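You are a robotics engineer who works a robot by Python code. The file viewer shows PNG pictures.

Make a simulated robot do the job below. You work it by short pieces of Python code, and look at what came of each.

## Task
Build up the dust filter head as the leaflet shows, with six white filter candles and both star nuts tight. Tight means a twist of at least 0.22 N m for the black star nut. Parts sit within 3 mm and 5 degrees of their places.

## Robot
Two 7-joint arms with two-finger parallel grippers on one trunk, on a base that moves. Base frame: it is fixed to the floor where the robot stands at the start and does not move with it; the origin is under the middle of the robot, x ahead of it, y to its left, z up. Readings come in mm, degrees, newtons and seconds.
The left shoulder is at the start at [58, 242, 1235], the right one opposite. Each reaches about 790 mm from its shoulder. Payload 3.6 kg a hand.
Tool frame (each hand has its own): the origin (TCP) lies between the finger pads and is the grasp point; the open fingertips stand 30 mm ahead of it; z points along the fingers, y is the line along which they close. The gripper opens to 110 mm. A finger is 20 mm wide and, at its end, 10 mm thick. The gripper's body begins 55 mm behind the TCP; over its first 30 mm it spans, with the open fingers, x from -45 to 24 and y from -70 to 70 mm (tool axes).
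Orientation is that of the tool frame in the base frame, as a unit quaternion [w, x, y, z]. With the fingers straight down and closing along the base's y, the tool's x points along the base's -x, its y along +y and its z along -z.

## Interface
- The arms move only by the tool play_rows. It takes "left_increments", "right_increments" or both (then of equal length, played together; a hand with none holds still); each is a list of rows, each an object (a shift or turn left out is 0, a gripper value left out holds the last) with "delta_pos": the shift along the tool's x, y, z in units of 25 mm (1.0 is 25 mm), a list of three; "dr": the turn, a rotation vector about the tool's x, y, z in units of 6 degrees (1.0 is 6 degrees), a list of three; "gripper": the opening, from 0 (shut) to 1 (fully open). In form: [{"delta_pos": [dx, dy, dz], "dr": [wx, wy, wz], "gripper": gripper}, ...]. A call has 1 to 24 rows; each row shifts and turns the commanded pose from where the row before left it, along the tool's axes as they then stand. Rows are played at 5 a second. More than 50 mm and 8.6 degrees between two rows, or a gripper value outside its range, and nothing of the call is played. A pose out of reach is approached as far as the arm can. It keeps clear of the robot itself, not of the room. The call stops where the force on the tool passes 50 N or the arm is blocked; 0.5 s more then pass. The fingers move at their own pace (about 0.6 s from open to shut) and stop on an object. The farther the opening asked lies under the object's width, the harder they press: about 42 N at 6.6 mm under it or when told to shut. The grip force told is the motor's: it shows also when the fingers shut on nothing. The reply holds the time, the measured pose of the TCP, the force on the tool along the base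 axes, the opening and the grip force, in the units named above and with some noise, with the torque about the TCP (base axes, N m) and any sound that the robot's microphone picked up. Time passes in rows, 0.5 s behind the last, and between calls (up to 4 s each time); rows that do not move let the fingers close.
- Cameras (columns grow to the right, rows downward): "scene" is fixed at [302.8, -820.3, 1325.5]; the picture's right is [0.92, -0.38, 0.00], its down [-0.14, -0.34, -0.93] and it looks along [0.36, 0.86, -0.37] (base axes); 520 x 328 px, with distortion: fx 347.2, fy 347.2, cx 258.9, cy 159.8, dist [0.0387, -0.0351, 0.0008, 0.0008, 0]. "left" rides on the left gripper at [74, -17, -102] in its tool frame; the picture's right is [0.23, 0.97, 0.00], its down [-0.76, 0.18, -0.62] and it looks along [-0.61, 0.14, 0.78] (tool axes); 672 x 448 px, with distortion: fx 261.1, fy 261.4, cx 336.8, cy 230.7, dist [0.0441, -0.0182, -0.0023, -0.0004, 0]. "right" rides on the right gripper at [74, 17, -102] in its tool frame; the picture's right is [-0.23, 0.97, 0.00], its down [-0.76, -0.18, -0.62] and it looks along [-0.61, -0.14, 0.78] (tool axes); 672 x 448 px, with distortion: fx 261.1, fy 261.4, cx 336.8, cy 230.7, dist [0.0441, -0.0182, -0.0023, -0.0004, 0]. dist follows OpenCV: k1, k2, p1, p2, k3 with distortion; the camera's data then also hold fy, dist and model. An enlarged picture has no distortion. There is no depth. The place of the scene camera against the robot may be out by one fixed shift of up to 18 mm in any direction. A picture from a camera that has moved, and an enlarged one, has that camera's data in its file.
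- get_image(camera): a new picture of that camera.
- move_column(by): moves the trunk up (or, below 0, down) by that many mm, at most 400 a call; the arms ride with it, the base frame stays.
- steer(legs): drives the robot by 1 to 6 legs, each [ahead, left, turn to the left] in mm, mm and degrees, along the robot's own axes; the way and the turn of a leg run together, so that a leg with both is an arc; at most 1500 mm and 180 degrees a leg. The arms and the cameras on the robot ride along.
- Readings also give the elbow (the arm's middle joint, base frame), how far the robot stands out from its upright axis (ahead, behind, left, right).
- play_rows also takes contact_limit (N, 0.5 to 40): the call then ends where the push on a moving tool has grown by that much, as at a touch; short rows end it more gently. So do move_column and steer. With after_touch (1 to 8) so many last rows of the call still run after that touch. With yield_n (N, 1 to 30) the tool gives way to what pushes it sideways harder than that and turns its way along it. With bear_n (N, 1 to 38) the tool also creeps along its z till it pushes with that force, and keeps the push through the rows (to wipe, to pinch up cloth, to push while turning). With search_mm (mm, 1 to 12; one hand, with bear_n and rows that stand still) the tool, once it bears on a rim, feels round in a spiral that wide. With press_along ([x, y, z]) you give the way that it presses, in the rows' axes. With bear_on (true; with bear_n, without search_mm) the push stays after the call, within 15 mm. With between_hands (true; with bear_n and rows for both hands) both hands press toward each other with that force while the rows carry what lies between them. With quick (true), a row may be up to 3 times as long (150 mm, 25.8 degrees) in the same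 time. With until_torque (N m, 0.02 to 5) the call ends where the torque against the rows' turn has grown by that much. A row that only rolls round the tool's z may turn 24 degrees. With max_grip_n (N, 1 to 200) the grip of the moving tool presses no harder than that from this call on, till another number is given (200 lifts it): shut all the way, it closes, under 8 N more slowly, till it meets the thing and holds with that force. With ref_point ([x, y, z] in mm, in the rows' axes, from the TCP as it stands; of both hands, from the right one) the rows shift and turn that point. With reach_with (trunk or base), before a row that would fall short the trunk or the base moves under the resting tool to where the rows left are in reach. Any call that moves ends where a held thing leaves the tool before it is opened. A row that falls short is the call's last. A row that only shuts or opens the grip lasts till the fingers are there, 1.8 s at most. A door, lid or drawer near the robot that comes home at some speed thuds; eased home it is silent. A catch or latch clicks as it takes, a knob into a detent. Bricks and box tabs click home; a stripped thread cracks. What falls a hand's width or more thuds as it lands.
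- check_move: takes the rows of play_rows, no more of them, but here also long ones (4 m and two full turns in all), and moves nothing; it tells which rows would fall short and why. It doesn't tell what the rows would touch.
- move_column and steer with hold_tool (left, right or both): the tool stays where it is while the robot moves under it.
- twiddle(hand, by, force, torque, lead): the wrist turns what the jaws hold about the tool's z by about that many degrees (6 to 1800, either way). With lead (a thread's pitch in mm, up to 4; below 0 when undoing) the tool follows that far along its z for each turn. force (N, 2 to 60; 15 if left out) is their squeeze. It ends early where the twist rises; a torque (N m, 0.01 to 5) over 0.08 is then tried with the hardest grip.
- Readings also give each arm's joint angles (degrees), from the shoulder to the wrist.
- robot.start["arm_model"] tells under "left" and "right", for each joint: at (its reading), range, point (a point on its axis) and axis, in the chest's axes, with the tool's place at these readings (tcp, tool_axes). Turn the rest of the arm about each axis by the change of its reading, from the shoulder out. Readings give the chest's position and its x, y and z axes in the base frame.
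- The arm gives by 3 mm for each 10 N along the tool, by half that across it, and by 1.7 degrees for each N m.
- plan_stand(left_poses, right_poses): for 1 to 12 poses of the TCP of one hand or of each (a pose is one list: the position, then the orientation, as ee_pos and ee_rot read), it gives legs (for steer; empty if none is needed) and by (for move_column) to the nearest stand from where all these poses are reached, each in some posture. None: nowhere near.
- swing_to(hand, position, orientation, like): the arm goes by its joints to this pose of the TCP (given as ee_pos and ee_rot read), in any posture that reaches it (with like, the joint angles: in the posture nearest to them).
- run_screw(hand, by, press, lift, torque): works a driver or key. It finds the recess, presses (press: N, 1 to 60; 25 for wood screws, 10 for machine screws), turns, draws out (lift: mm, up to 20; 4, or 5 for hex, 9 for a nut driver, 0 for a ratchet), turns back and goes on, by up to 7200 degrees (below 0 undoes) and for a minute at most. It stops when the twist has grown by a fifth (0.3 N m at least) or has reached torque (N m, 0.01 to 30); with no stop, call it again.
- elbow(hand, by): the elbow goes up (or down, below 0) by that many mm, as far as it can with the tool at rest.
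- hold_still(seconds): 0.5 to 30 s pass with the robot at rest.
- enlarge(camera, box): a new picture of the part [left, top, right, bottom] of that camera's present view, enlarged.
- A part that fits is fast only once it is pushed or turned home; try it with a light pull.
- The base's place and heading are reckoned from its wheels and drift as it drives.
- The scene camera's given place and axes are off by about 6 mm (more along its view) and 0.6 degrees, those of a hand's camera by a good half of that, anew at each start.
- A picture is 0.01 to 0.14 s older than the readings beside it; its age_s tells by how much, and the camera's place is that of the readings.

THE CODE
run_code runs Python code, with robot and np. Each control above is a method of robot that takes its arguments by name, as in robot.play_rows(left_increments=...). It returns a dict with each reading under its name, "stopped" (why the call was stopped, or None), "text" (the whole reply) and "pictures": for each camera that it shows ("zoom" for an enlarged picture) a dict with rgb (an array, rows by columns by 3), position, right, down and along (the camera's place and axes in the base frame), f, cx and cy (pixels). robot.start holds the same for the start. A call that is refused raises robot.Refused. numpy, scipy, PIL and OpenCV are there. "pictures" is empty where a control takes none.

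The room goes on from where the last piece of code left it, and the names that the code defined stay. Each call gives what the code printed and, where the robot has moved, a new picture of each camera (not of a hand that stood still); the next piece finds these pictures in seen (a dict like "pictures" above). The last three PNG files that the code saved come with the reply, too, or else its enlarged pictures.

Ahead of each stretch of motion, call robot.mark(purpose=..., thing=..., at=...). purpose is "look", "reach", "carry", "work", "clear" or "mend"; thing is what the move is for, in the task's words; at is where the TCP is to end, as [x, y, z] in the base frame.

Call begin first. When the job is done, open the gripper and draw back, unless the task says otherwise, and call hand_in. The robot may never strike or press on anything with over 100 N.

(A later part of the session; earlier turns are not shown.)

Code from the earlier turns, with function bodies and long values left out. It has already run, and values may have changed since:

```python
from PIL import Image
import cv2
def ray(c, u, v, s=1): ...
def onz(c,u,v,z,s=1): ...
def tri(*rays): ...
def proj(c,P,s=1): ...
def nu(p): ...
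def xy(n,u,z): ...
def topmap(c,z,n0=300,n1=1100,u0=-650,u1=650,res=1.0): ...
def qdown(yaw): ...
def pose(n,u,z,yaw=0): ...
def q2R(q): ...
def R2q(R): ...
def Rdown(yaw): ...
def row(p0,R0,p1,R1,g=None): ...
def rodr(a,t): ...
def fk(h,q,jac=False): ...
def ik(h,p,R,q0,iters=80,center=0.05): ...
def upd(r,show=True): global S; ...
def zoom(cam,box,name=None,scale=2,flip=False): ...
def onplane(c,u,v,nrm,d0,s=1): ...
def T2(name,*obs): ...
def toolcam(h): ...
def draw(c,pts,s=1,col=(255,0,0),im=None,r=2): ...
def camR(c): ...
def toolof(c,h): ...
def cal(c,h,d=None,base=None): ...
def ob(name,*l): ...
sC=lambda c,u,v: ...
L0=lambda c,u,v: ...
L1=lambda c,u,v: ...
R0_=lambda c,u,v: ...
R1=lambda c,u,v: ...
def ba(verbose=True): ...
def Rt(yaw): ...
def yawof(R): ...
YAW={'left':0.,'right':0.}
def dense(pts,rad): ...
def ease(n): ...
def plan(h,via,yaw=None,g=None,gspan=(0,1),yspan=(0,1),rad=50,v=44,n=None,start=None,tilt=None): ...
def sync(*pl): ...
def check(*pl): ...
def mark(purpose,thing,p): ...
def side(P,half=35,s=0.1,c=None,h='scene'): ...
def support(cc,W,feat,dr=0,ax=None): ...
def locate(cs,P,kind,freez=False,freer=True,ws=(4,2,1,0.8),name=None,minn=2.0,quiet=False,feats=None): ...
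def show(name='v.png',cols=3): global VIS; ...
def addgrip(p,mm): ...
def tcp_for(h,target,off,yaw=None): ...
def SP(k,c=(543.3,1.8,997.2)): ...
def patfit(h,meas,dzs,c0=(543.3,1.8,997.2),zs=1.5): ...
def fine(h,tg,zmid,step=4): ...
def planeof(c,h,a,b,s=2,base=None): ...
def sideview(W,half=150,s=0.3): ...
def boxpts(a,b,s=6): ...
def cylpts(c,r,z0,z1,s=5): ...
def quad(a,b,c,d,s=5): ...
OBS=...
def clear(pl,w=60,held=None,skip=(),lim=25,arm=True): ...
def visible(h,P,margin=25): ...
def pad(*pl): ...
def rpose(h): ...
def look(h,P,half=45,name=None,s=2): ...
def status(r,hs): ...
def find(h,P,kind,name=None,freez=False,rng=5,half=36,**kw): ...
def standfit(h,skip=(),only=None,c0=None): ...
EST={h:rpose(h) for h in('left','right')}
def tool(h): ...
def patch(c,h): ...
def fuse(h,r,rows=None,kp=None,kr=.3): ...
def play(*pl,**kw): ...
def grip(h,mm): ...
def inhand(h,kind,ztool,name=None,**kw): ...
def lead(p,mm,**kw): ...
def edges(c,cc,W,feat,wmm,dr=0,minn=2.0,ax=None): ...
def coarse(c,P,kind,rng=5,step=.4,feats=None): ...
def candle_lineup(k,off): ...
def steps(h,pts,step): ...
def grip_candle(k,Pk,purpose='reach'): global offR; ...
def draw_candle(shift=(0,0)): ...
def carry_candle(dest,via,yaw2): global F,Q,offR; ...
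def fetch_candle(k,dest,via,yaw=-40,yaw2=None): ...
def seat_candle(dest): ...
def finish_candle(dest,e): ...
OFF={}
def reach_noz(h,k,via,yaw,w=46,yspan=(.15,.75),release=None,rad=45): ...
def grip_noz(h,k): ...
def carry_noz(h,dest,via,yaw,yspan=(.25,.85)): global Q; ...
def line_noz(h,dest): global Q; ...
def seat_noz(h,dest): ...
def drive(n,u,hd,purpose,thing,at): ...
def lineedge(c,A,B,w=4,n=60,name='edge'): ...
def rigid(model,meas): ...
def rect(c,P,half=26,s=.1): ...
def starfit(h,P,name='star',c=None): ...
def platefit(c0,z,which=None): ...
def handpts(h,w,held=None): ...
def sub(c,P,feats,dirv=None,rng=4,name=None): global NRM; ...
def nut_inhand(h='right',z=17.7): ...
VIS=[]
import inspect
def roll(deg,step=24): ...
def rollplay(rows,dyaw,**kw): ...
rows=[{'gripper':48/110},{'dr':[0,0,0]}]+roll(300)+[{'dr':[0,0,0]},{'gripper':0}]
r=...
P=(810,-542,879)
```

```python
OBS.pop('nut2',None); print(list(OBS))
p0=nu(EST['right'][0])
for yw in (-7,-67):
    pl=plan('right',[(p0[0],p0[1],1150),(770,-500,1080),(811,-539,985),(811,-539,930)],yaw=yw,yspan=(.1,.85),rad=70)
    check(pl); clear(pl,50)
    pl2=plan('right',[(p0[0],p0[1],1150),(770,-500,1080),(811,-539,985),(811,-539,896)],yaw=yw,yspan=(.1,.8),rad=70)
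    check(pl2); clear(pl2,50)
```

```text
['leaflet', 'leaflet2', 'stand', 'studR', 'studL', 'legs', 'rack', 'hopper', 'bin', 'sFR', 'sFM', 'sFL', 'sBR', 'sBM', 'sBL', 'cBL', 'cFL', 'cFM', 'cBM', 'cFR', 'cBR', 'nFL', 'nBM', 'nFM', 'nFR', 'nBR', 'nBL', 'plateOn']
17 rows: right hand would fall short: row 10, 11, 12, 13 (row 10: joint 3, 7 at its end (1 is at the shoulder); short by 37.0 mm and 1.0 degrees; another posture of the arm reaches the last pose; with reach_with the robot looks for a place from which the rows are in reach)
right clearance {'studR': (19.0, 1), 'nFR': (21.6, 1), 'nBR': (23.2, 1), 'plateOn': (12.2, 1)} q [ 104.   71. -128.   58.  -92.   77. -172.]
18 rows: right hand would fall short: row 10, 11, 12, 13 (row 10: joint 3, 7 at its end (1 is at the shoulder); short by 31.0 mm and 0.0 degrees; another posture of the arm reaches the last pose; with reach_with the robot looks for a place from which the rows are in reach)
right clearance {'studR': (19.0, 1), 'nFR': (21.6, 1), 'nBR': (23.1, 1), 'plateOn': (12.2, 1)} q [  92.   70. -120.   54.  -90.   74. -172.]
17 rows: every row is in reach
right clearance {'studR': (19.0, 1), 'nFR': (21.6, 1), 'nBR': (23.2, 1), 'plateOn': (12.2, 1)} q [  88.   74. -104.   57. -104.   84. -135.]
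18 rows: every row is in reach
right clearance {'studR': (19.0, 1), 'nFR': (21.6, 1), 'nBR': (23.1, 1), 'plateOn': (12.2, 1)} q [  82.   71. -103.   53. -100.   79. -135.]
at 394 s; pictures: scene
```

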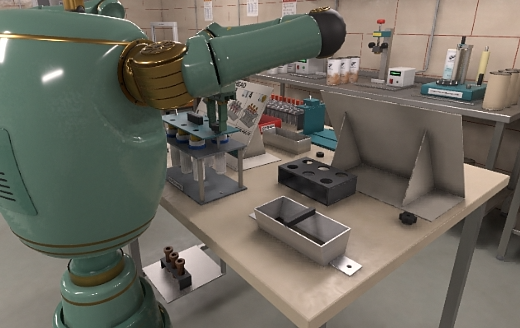

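```python
pl2=plan('right',[(p0[0],p0[1],1150),(770,-500,1080),(811,-539,985),(811,-539,896)],yaw=-67,yspan=(.1,.8),rad=70)
clear(pl2,50,lim=60)
O=OBS['leaflet2']; print(O.min(0),O.max(0))
c=zoom('scene',[310,80,510,240]); 
try: cs=cal(c,'scene')
except Exception as e: print(e); cs=c
im=c['rgb'].copy()
W=np.array([xy(*p) for p in O[::5]])
uv=proj(cs,W)
for u,v in uv:
    if 0<=u<im.shape[1] and 0<=v<im.shape[0]: im[int(v),int(u)]=(255,0,0)
Image.fromarray(im).resize((im.shape[1]*2,im.shape[0]*2)).save('z1.png')
```

```text
right clearance {'studR': (19.0, 1), 'sFR': (51.9, 1), 'sBR': (52.5, 1), 'cFR': (38.6, 1), 'cBR': (39.8, 1), 'nFR': (21.6, 1), 'nBR': (23.1, 1), 'plateOn': (12.2, 1), 'leaflet2': (42.1, 18), 'arm-leaflet2': (51.4, 16)} q [  82.   71. -103.   53. -100.   79. -135.]
[ 877. -577.  859.] [1051. -161. 1121.]
at 394 s; pictures: z1.png
```

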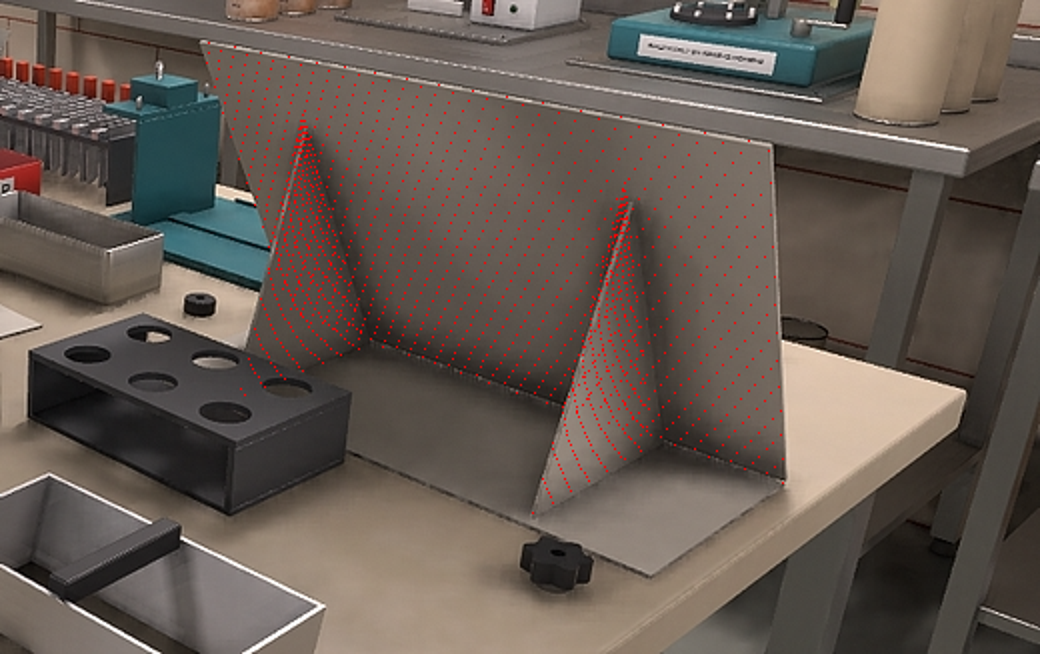

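```python
mark('reach','second black star nut',xy(811,-539,930))
pl=lead(plan('right',[(p0[0],p0[1],1150),(770,-500,1080),(811,-539,985),(811,-539,930)],yaw=-67,yspan=(.1,.85),rad=70),50)
r=play(pl)
VIS.clear()
Q2=find('right',(811,-539,879),'nut',half=30,rng=8)
lob2,x=starfit('right',Q2)
off=nut_inhand('right',z=51); show()
```

```text
right: tcp [ 810.57 -537.64  930.1 ] yaw -66.94 tilt [-0.01  0.01] F [0.5, -0.2, 0.3] M [-0.02, -0.02, 0.02] w 50.7 gf 0.0 q [95.6, 73.4, -115.0, 58.7, -99.2, 80.8, -133.8] elbow [ 537. -521. 1220.]
t 399.2 stopped: None chest [ 234.97  -63.89 1236.4 ] []
nut: [ 810.16 -541.51  879.  ] dr [0.03] pts 72 inl 72 med 0.01
star shift [0.06 0.06] lobe at 52.3 r [17.53  2.38]
star shift [0.05 0.07] lobe at 52.3 r [17.52  2.38]
nut top [ 810.22 -541.83  878.37] offset [-3.72 -1.98 51.73]
at 399 s; pictures: scene, right, v.png
```

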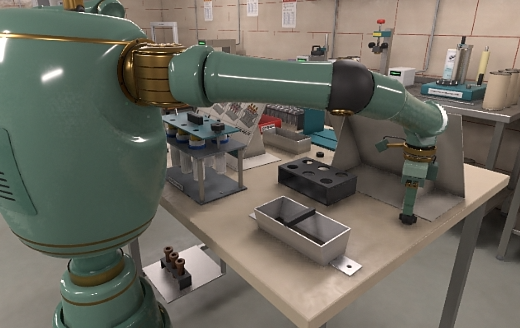

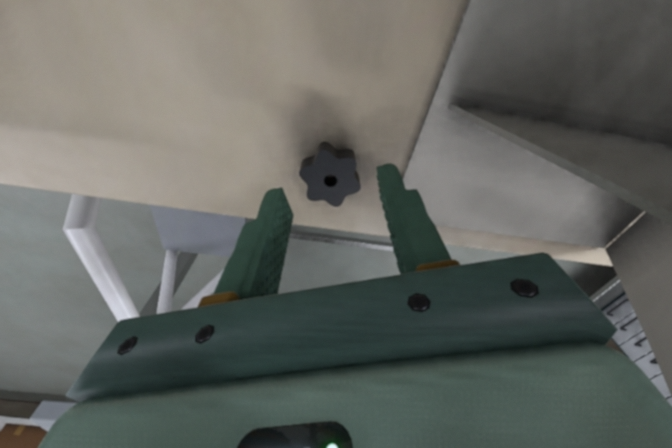

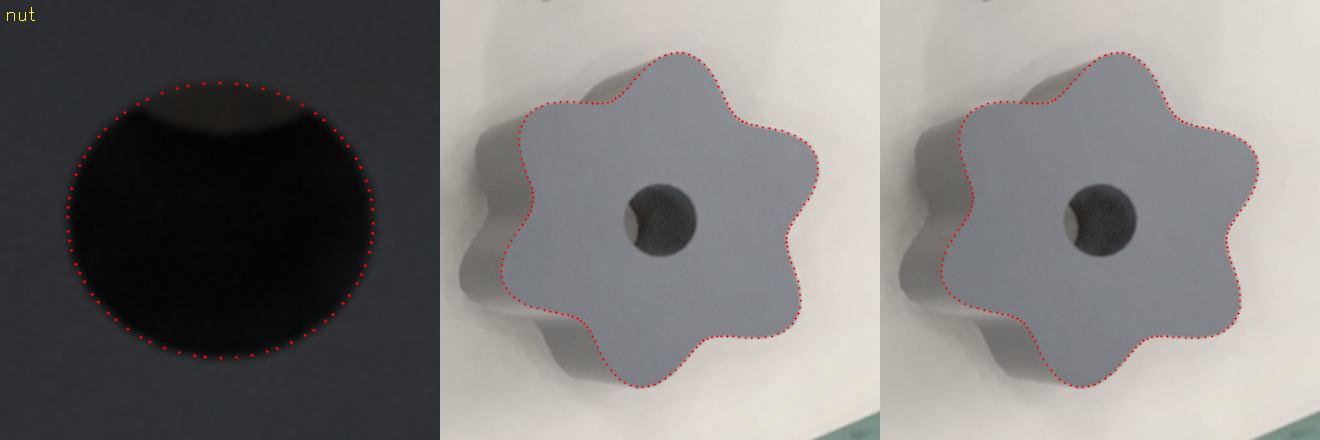

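```python
T=tcp_for('right',(810.2,-541.7,878.6),np.array([-0.5,-0.25,17.7]),-67.7)
mark('reach','second black star nut',xy(*T))
pl=addgrip(plan('right',[(T[0],T[1],915),tuple(T)],yaw=-67.7,rad=10,v=14),0)
r=play(pl,max_grip_n=200)
VIS.clear(); OFF['right']=nut_inhand(); show()
zoom('scene',[384,195,432,230],'z2.png')
```

```text
right: tcp [ 810.46 -541.2   895.71] yaw -67.62 tilt [0.01 0.02] F [-0.5, -0.2, 0.9] M [-0.01, 0.03, 0.01] w 35.7 gf 42.4 q [88.3, 70.3, -113.8, 53.4, -93.4, 75.3, -134.6] elbow [ 551. -511. 1204.]
t 401.5 stopped: None chest [ 234.97  -63.89 1236.3 ] []
star shift [-0.02  0.06] lobe at 52.2 r [17.93  2.46]
nut top [ 810.15 -541.34  880.21] offset [-0.01 -0.33 15.5 ]
at 402 s; pictures: scene, right, v.png, z2.png
```

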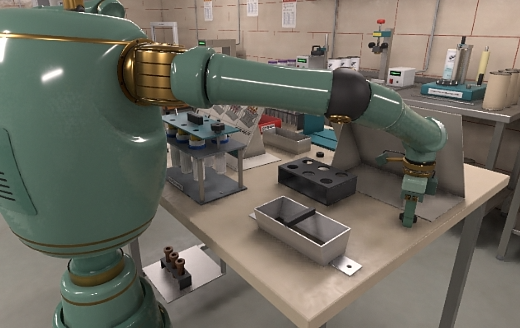

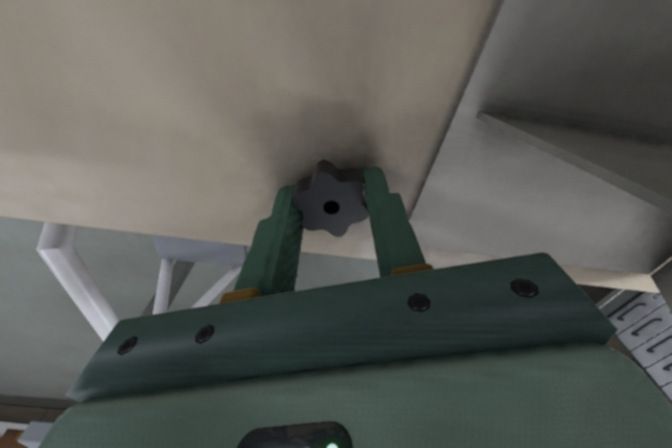

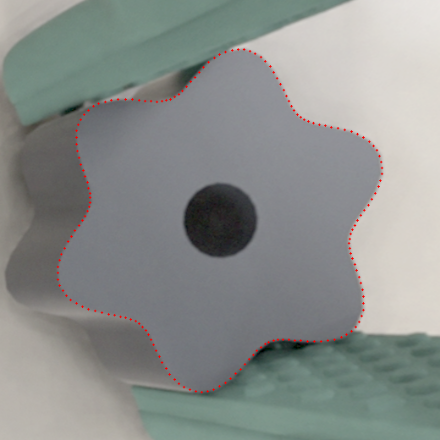

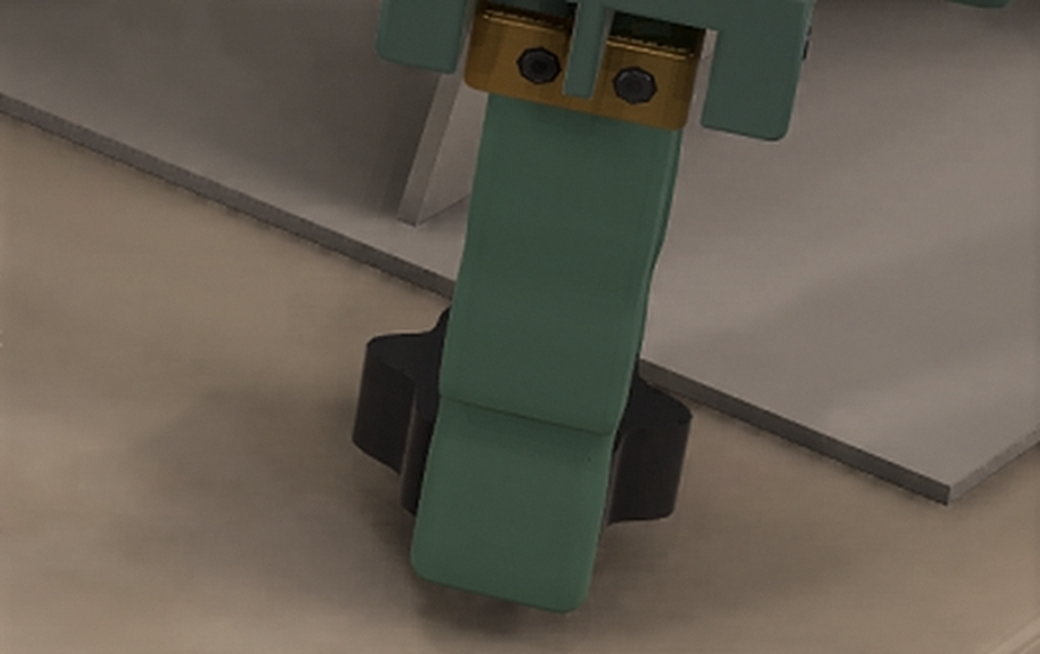

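```python
p0=nu(EST['right'][0])
pl=plan('right',[(p0[0],p0[1],990),(700,-330,1150),(560,60,1172),(542,125,1165)],yaw=50,yspan=(.15,.97),rad=90)
check(pl); clear(pl,36,held=(20,15,38),lim=50)
# long check: whole way + descent + full roll
a=(pl['start']); e=pl['poses'][-1]
rows=[row(*pl['poses'][i],*pl['poses'][min(i+2,len(pl['poses'])-1)]) for i in range(0,len(pl['poses'])-1,2)]
rows+=[{'delta_pos':[0,0,78/25]}]+[{'dr':[0,0,10]}]*5
print(len(rows),robot.check_move(right_increments=rows)['text'])
```

```text
22 rows: every row is in reach
right clearance {'leaflet2': (42.6, 1), 'arm-leaflet2': (53.4, 2)} q [ 121.   -0.  -96.   87.  -97.  103. -157.]
17 every row is in reach
at 402 s; pictures: scene
```

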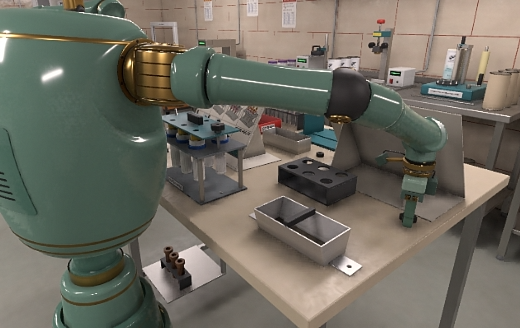

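```python
mark('carry','second black star nut',xy(542,125,1165))
r=play(pl)
VIS.clear(); OFF['right']=nut_inhand(z=15.7)
SL=find('right',(542,125,1063.7),'stud',rng=5,half=16); print(SL)
show()
zoom('scene',[160,85,210,122],'z2.png')
```

```text
right: tcp [ 540.75  123.9  1164.31] yaw 50.01 tilt [-0.02 -0.08] F [-0.5, 0.6, -0.2] M [-0.03, 0.0, -0.01] w 34.7 gf 37.8 q [119.3, 0.3, -93.0, 88.0, -100.8, 106.6, -157.4] elbow [ 597. -161. 1351.]
t 406.5 stopped: None chest [ 234.45  -63.52 1233.2 ] []
star shift [-0.03  0.01] lobe at 34.8 r [17.5   2.38]
nut top [ 541.13  123.75 1147.93] offset [-0.11 -0.39 16.38]
stud: [ 541.74  126.85 1063.7 ] dr [0.11] pts 72 inl 72 med 0.01
[ 541.74  126.85 1063.7 ]
at 406 s; pictures: scene, right, v.png, z2.png
```

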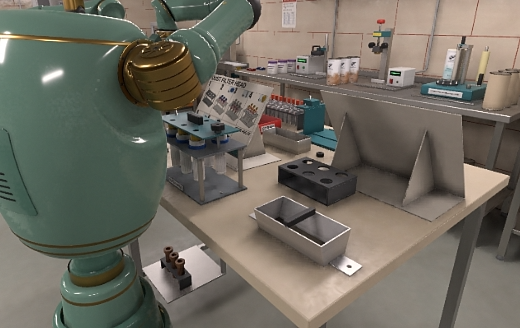

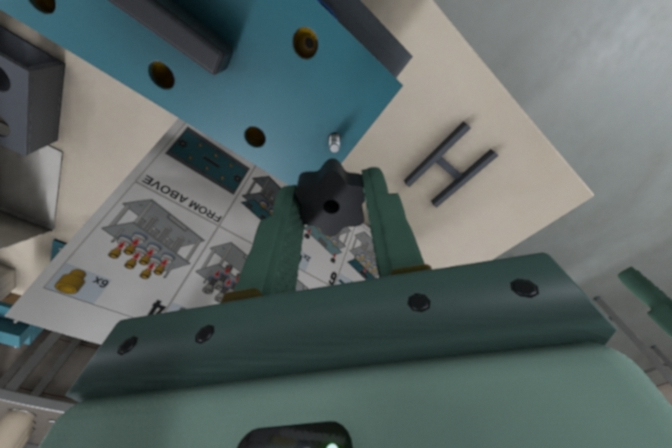

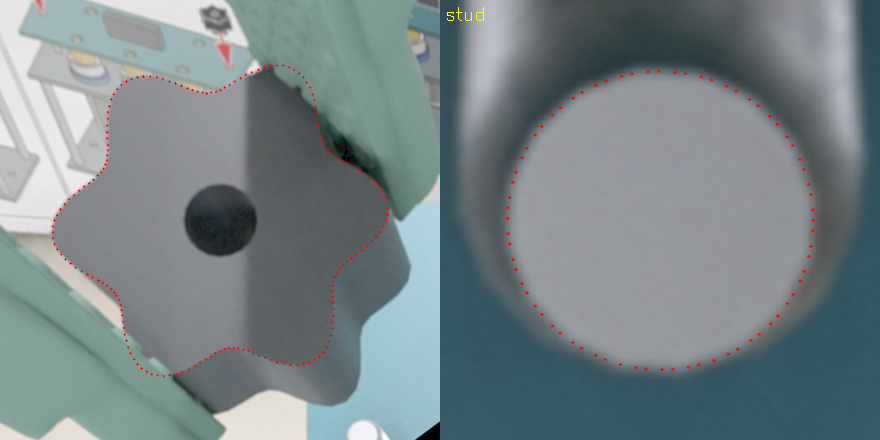

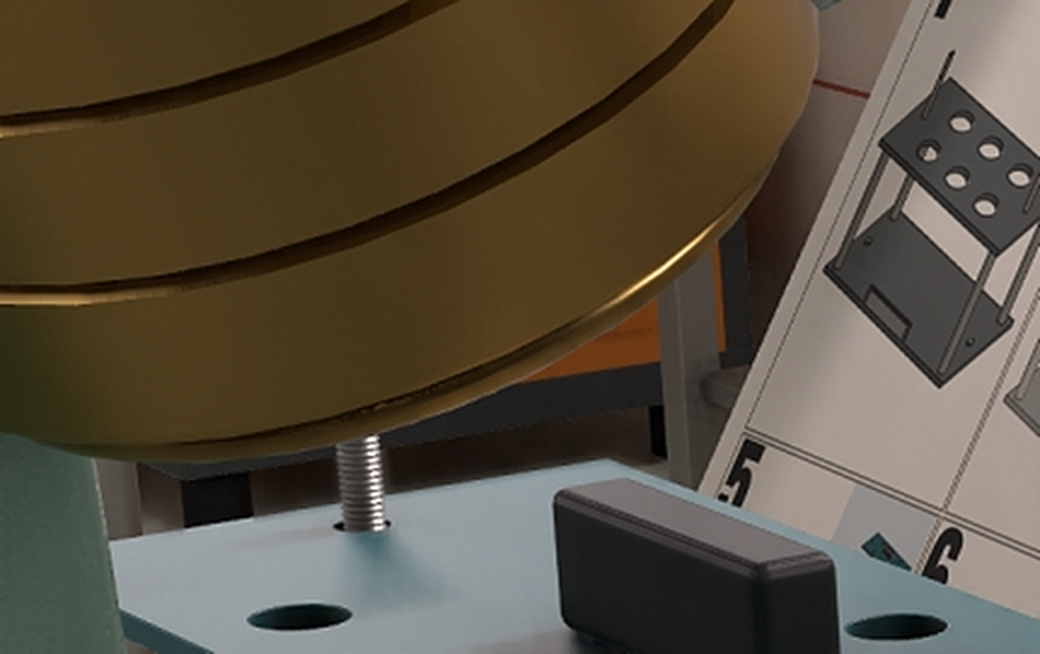

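```python
p,R=tool('right'); Qn=nu(p+R.apply(OFF['right']))
c=look('right',Qn,30); cc=cal(c,'right'); im=np.clip((c['rgb']/255.)**.5*300,0,255).astype(np.uint8); im=cv2.resize(im,None,fx=2,fy=2,interpolation=cv2.INTER_CUBIC)
t=np.radians(np.arange(0,360,3.))
for dz,col in((0,(255,0,0)),(-14,(0,0,255))):
    rr=17.6+2.4*np.cos(6*(t-np.radians(34.8)))
    W=np.array([xy(Qn[0]+a*np.cos(b),Qn[1]+a*np.sin(b),Qn[2]+dz) for a,b in zip(rr,t)])
    for u,v in proj(cc,W): cv2.circle(im,(int(2*u+.5),int(2*v+.5)),2,col,-1)
Image.fromarray(im).save('z1.png')
VIS.clear()
print({k:np.round(v.mean(0),1) for k,v in OBS.items() if k[0]=='n'})
H1={}
for k in ('nFL','nBL','nBM'):
    m=OBS[k].mean(0)
    try: H1[k]=find('right',(m[0],m[1],1045),'pbig',name=k,rng=5,half=20)
    except Exception as e: print(k,e)
show()
```

```text
{'nFL': array([ 505.4,   72.2, 1031.2]), 'nBM': array([ 581. ,    1.8, 1031.2]), 'nFM': array([ 505. ,    2.2, 1031.2]), 'nFR': array([ 504.6,  -67.8, 1031.2]), 'nBR': array([ 578.6,  -69.9, 1031.2]), 'nBL': array([ 578.9,   70.1, 1031.2])}
nFL: [ 502.89   74.18 1045.  ] dr [0.07] pts 53 inl 52 med 0.06
nBL: [ 579.04   74.15 1045.  ] dr [0.22] pts 62 inl 62 med 0.04
nBM: [ 578.97    4.04 1045.  ] dr [0.07] pts 59 inl 59 med 0.06
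at 406 s; pictures: z1.png, v.png
```

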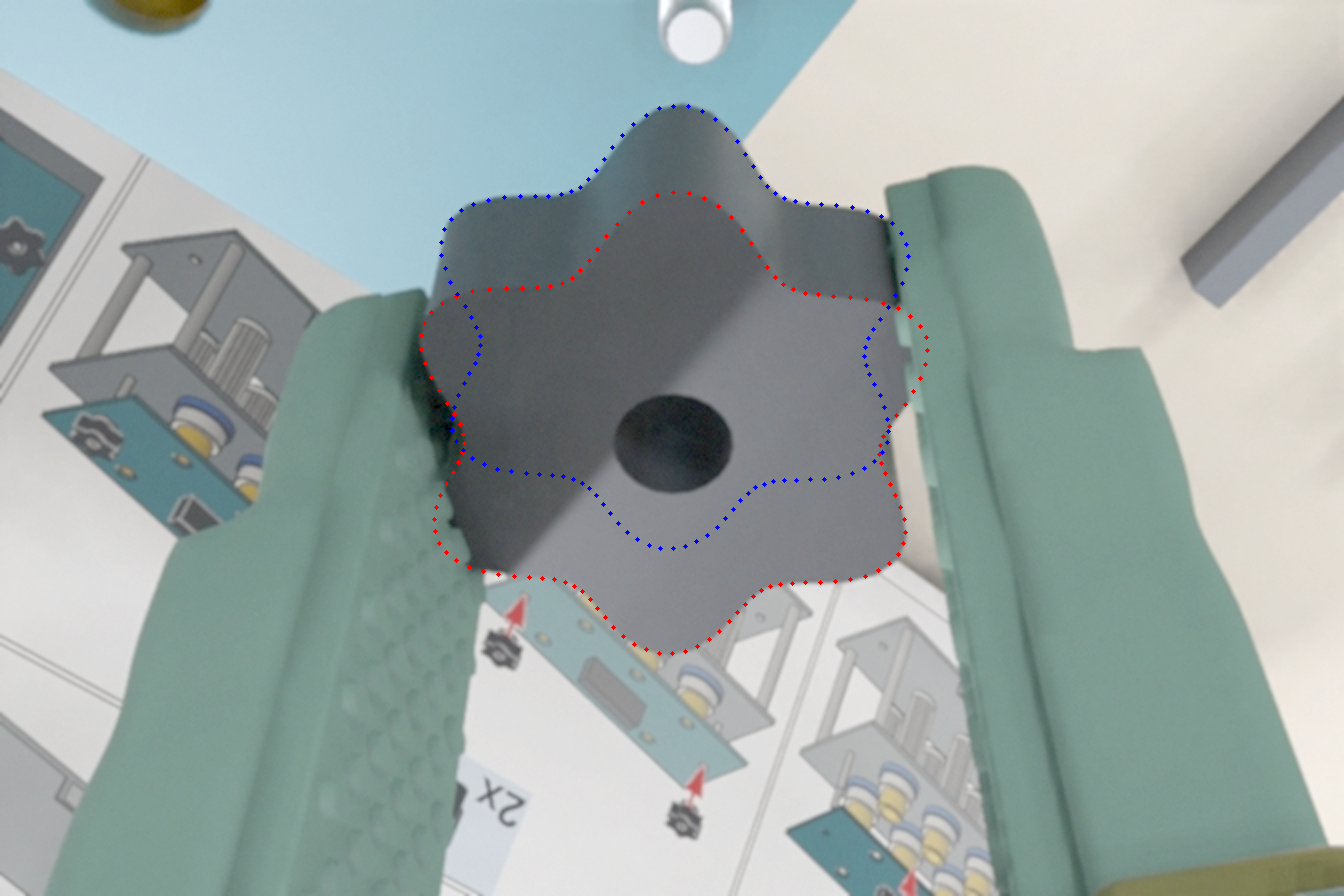

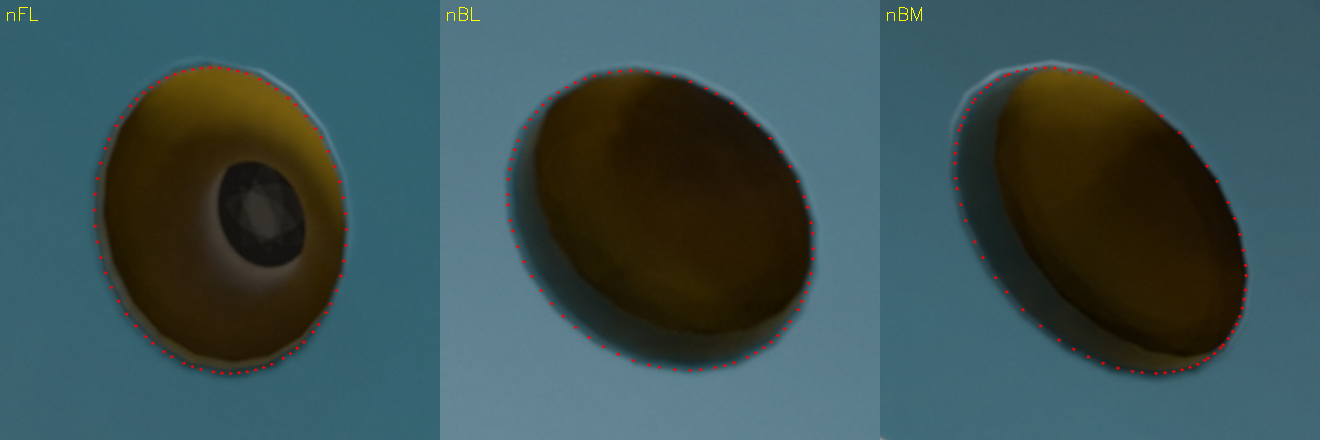

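```python
SL2=np.array([541.5,126.6])
T=tcp_for('right',(SL2[0],SL2[1],1063.7+5+21.5),OFF['right'])
mark('carry','second black star nut',xy(T[0],T[1],1088))
pl=plan('right',[(T[0],T[1],1135),tuple(T)],yaw=50,rad=15,v=22)
check(pl); r=play(pl)
VIS.clear(); o2=nut_inhand(z=16.2)
H2={}
for k in ('nFL','nBL'):
    try: H2[k]=find('right',H1[k],'pbig',name=k,rng=4,half=20)
    except Exception as e: print(k,e)
print({k:H2[k]-H1[k] for k in H2})
show(); zoom('scene',[160,95,200,125],'z2.png')
```

```text
5 rows: every row is in reach
right: tcp [ 541.07  126.36 1106.69] yaw 49.99 tilt [-0.02 -0.04] F [-0.2, 0.0, 0.2] M [-0.01, -0.01, 0.02] w 34.7 gf 38.2 q [113.3, -0.1, -96.4, 90.5, -104.0, 100.7, -152.7] elbow [ 602. -155. 1319.]
t 407.7 stopped: None chest [ 234.39  -63.4  1233.2 ] []
star shift [-0.07  0.03] lobe at 34.8 r [17.59  2.42]
nut top [ 541.33  126.12 1090.55] offset [ 0.03 -0.36 16.14]
nFL: [ 502.71   73.88 1045.  ] dr [0.04] pts 53 inl 53 med 0.04
nBL: [ 578.75   73.86 1045.  ] dr [0.23] pts 61 inl 61 med 0.04
{'nFL': array([-0.18, -0.3 ,  0.  ]), 'nBL': array([-0.29, -0.29,  0.  ])}
at 408 s; pictures: scene, right, v.png, z2.png
```

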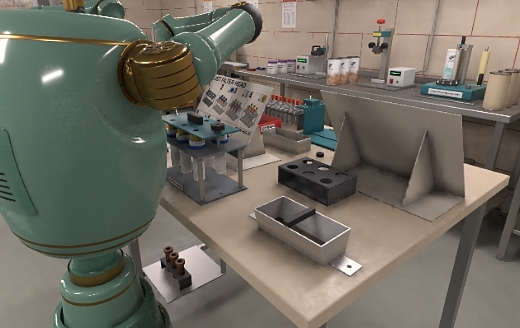

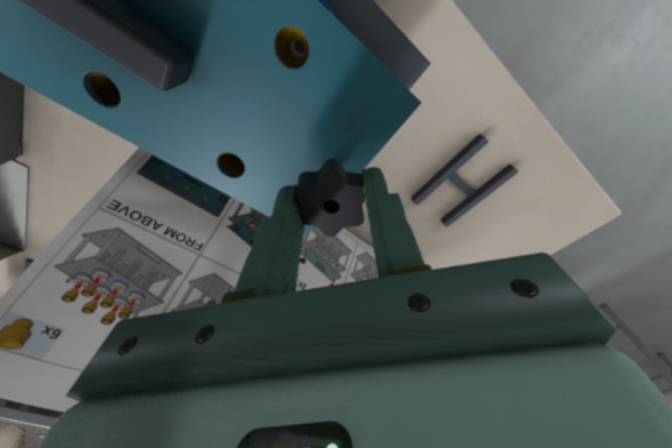

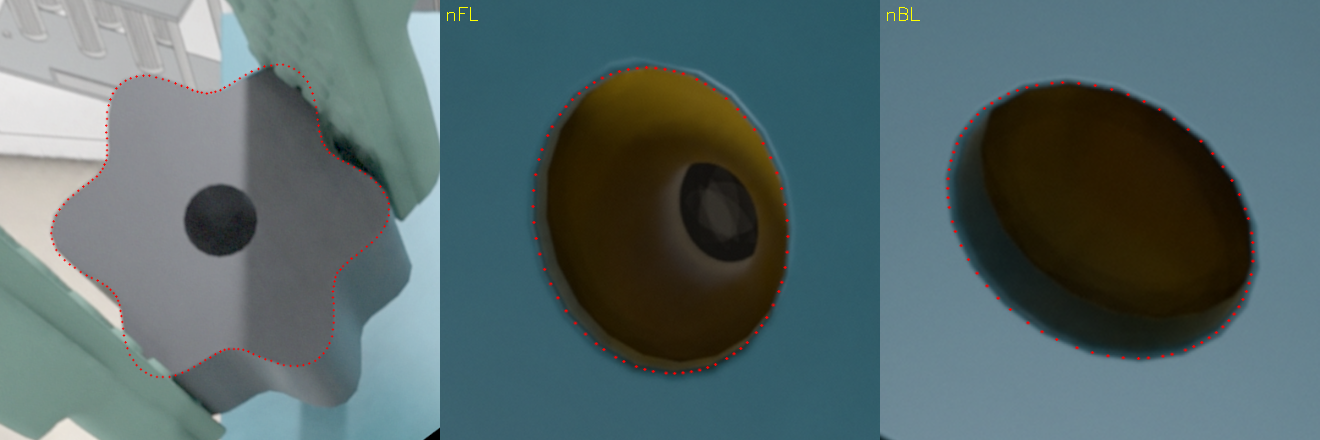

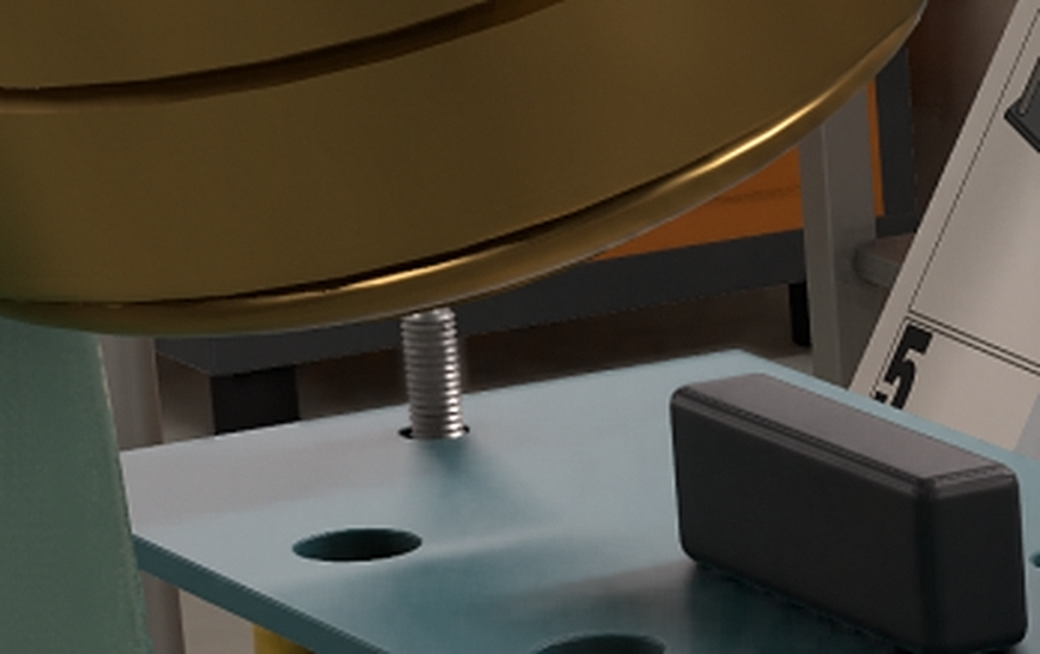

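```python
p0=nu(EST['right'][0])
pl=steps('right',[(p0[0],p0[1]+.15,1100),(p0[0],p0[1]+.15,1091),(p0[0],p0[1]+.15,1086)],[2.5,3,1.2])
r=play(pl,contact_limit=4)
VIS.clear(); o2=nut_inhand(z=16.2); show()
zoom('scene',[160,95,200,125],'z2.png')
```

```text
right: tcp [ 541.27  126.32 1086.64] yaw 50.00 tilt [ 0.   -0.01] F [1.2, 1.1, 2.2] M [-0.01, -0.04, 0.01] w 34.7 gf 38.4 q [111.3, -0.4, -97.7, 90.9, -105.2, 98.8, -151.4] elbow [ 607. -153. 1308.]
t 410.1 stopped: None chest [ 234.42  -63.3  1233.2 ] []
star shift [-0.02 -0.08] lobe at 34.7 r [17.57  2.36]
nut top [ 541.74  126.27 1070.07] offset [-0.26 -0.39 16.57]
at 410 s; pictures: scene, right, v.png, z2.png
```

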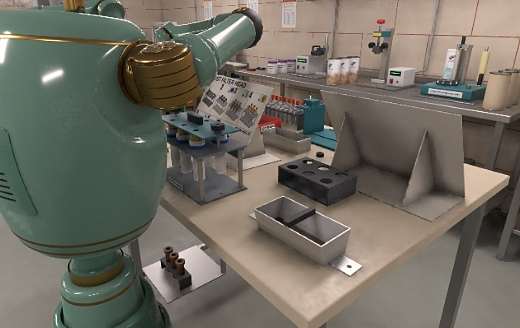

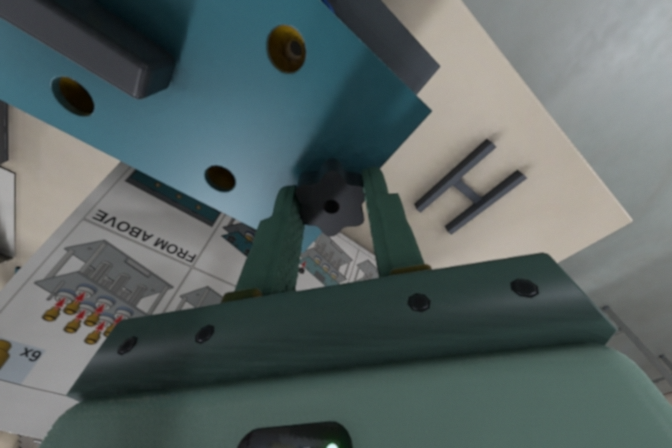

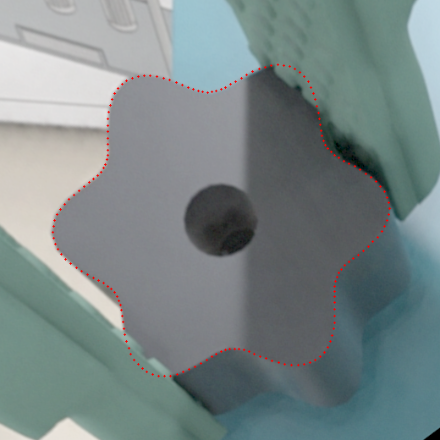

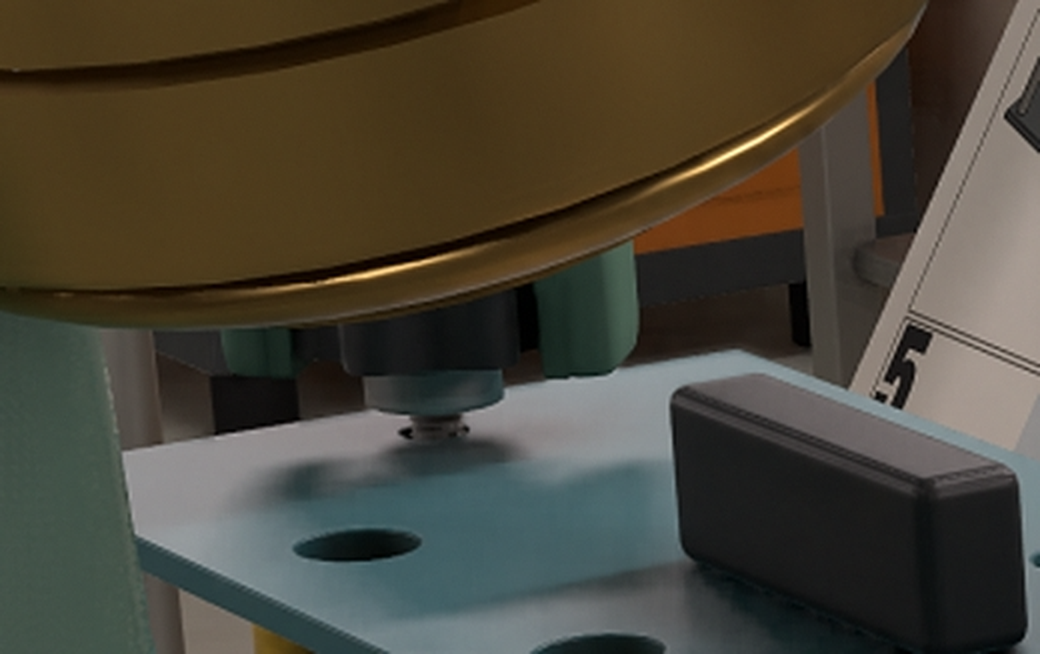

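```python
mark('work','second black star nut',xy(541.3,126.3,1082.5))
rows=roll(45,15)+roll(240)
print(robot.check_move(right_increments=rows)['text'])
r=rollplay(rows,-285,until_torque=0.2)
VIS.clear(); o2=nut_inhand(z=16.5); show()
zoom('scene',[160,95,200,125],'z2.png')
```

```text
every row is in reach
right: tcp [ 540.18  126.33 1086.49] yaw 125.12 tilt [-0.07 -0.1 ] F [-3.5, 1.7, -1.4] M [0.12, 0.12, 0.01] w 34.7 gf 38.5 q [91.7, -1.1, -77.5, 91.1, -140.3, 128.6, 119.8] elbow [ 613. -146. 1215.]
t 413.2 stopped: None chest [ 232.94  -61.29 1236.6 ] []
star shift [ 0.01 -0.04] lobe at 49.6 r [17.66  2.42]
nut top [ 540.46  126.49 1070.45] offset [ 0.05 -0.34 16.04]
at 413 s; pictures: scene, right, v.png, z2.png
```

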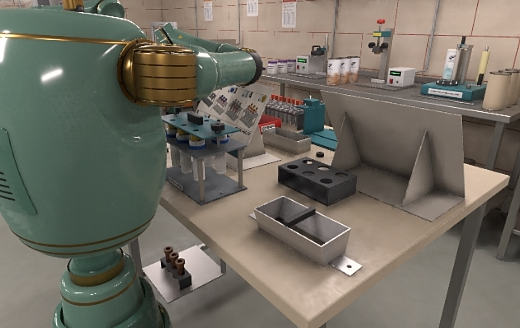

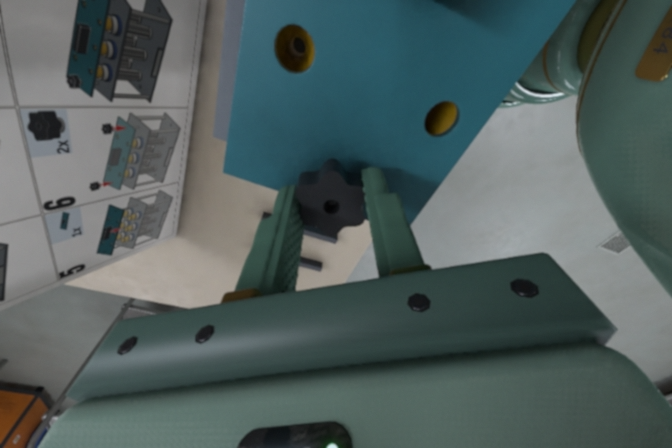

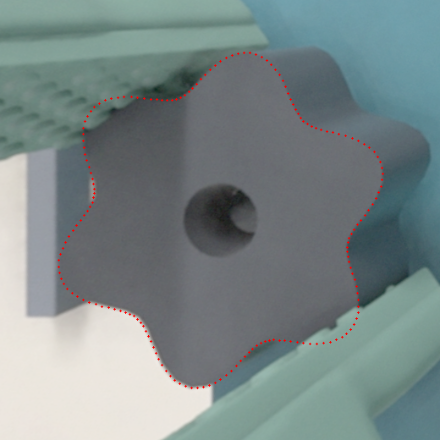

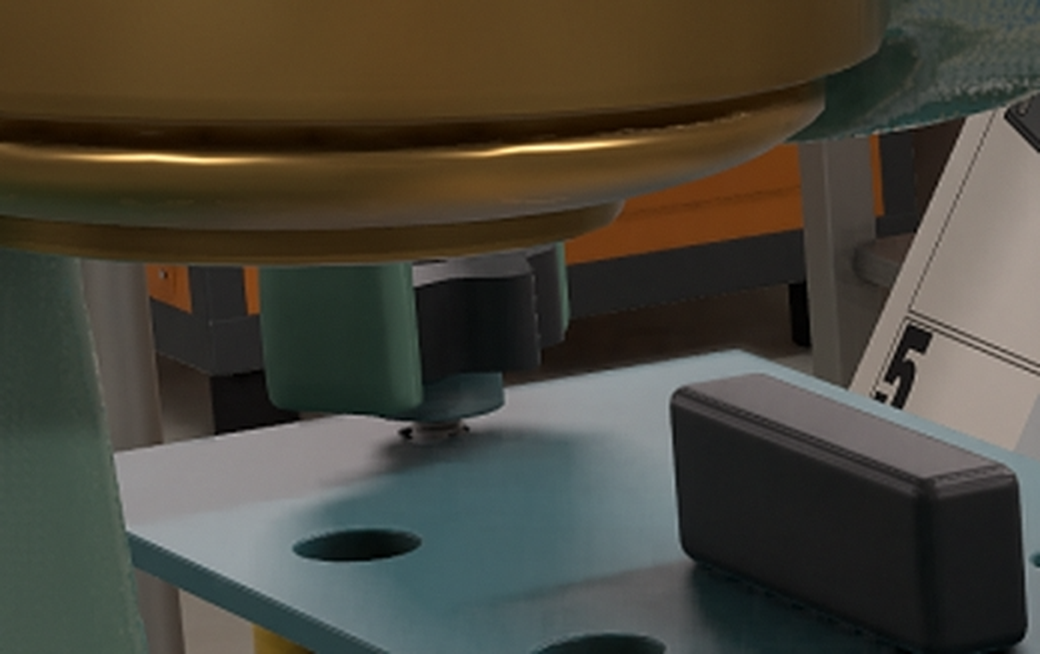

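```python
def stroke(back,turn,down=1.04,tq=0.2,step=24):
    rows=[{'gripper':47/110},{'dr':[0,0,0]},{'delta_pos':[0,0,down/25],'dr':[0,0,-8/6]}]+roll(-(back-8))+[{'dr':[0,0,0]},{'gripper':0}]
    r=rollplay(rows,back)
    assert not r['stopped'] and 33<r['right_grip_width']<39
    return rollplay(roll(turn,step),-turn,until_torque=tq)
r=stroke(YAW['right']*-1+49.6,300,down=1.0)
if not r['stopped']: r=stroke(300,300)
VIS.clear(); o2=nut_inhand(z=16.5); show()
zoom('scene',[160,95,200,125],'z2.png')
```

```text
right: tcp [ 542.39  127.11 1086.59] yaw 49.75 tilt [0.17 0.15] F [1.5, 1.2, 1.4] M [0.0, -0.03, -0.01] w 35.7 gf 42.2 q [114.3, -1.1, -100.9, 90.6, -100.3, 95.0, -150.6] elbow [ 603. -150. 1320.]
t 418.4 stopped: None chest [ 234.28  -63.05 1233.3 ] []
right: tcp [ 540.92  127.52 1084.72] yaw 109.37 tilt [ 0.04 -0.11] F [-4.7, 2.3, -0.6] M [0.04, 0.07, 0.03] w 35.7 gf 41.6 q [91.9, -1.1, -78.2, 91.0, -139.4, 127.3, 136.2] elbow [ 615. -146. 1220.]
t 421.6 stopped: None chest [ 231.74  -62.81 1237.1 ] []
right: tcp [ 542.19  126.7  1085.43] yaw 49.61 tilt [0.12 0.12] F [2.6, 0.0, 2.1] M [0.02, -0.02, 0.04] w 35.7 gf 42.3 q [113.1, -1.1, -101.2, 90.6, -101.1, 94.5, -150.0] elbow [ 604. -150. 1324.]
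t 426.9 stopped: None chest [ 233.02  -64.13 1238.5 ] []
right: tcp [ 541.03  126.41 1083.6 ] yaw 109.52 tilt [ 0.13 -0.1 ] F [-2.7, 0.1, -0.3] M [-0.01, 0.1, 0.04] w 35.7 gf 42.3 q [92.1, -1.0, -79.0, 90.9, -138.5, 126.2, 136.7] elbow [ 617. -151. 1220.]
t 429.9 stopped: None chest [ 232.36  -63.2  1237.8 ] []
star shift [-0.04 -0.06] lobe at 48.5 r [17.76  2.43]
nut top [ 541.41  126.43 1068.16] offset [ 0.13 -0.33 15.44]
at 430 s; pictures: scene, right, v.png, z2.png
```

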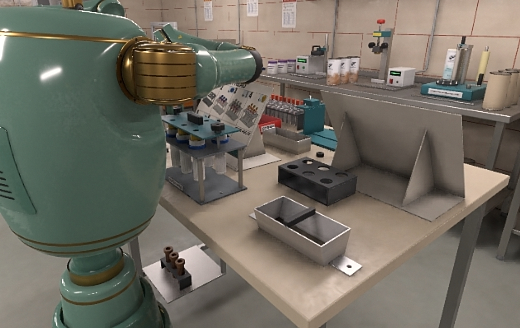

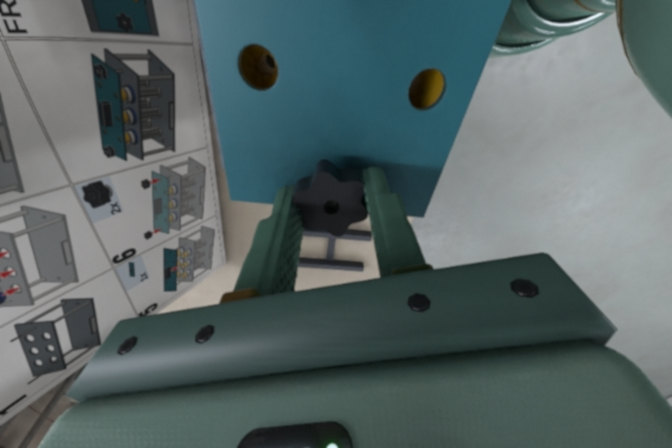

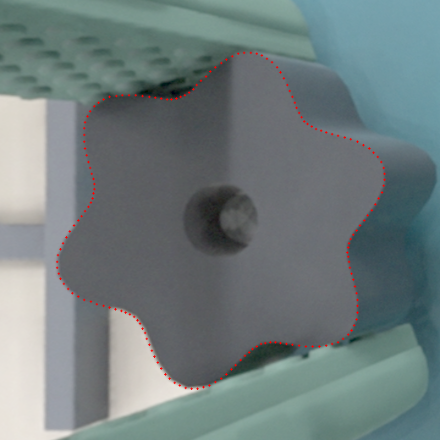

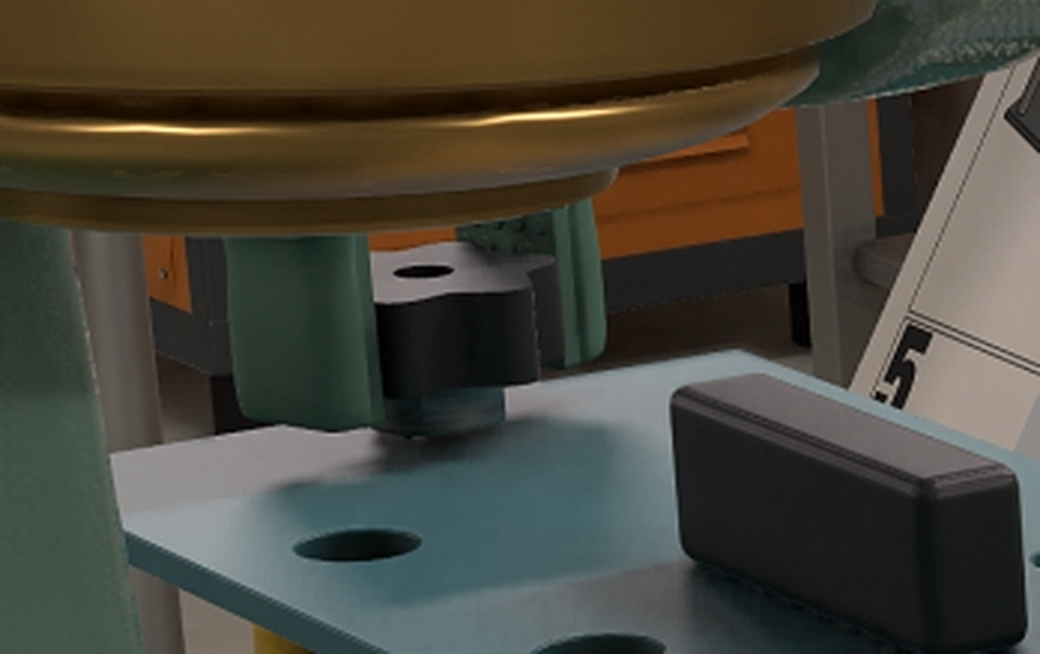

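```python
r=stroke(299,300,down=0.6,tq=0.15)
zoom('scene',[160,95,200,125],'z2.png')
zoom('scene',[166,105,188,119],'z3.png')
```

```text
right: tcp [ 542.19  125.44 1084.08] yaw 48.61 tilt [ 0.04 -0.11] F [-1.9, -2.6, 1.2] M [0.06, -0.04, -0.02] w 35.7 gf 42.1 q [114.6, -1.0, -102.0, 91.1, -99.4, 93.2, -148.6] elbow [ 606. -153. 1324.]
t 434.5 stopped: None chest [ 233.2   -62.83 1234.2 ] []
right: tcp [ 540.93  125.95 1082.35] yaw 108.37 tilt [-0.01 -0.04] F [-1.7, -2.8, 0.1] M [0.02, -0.01, 0.03] w 35.7 gf 41.6 q [92.3, -0.8, -79.4, 91.1, -137.7, 125.4, 138.4] elbow [ 614. -148. 1222.]
t 437.6 stopped: None chest [ 231.74  -64.89 1237.5 ] []
at 438 s; pictures: scene, z2.png, z3.png
```

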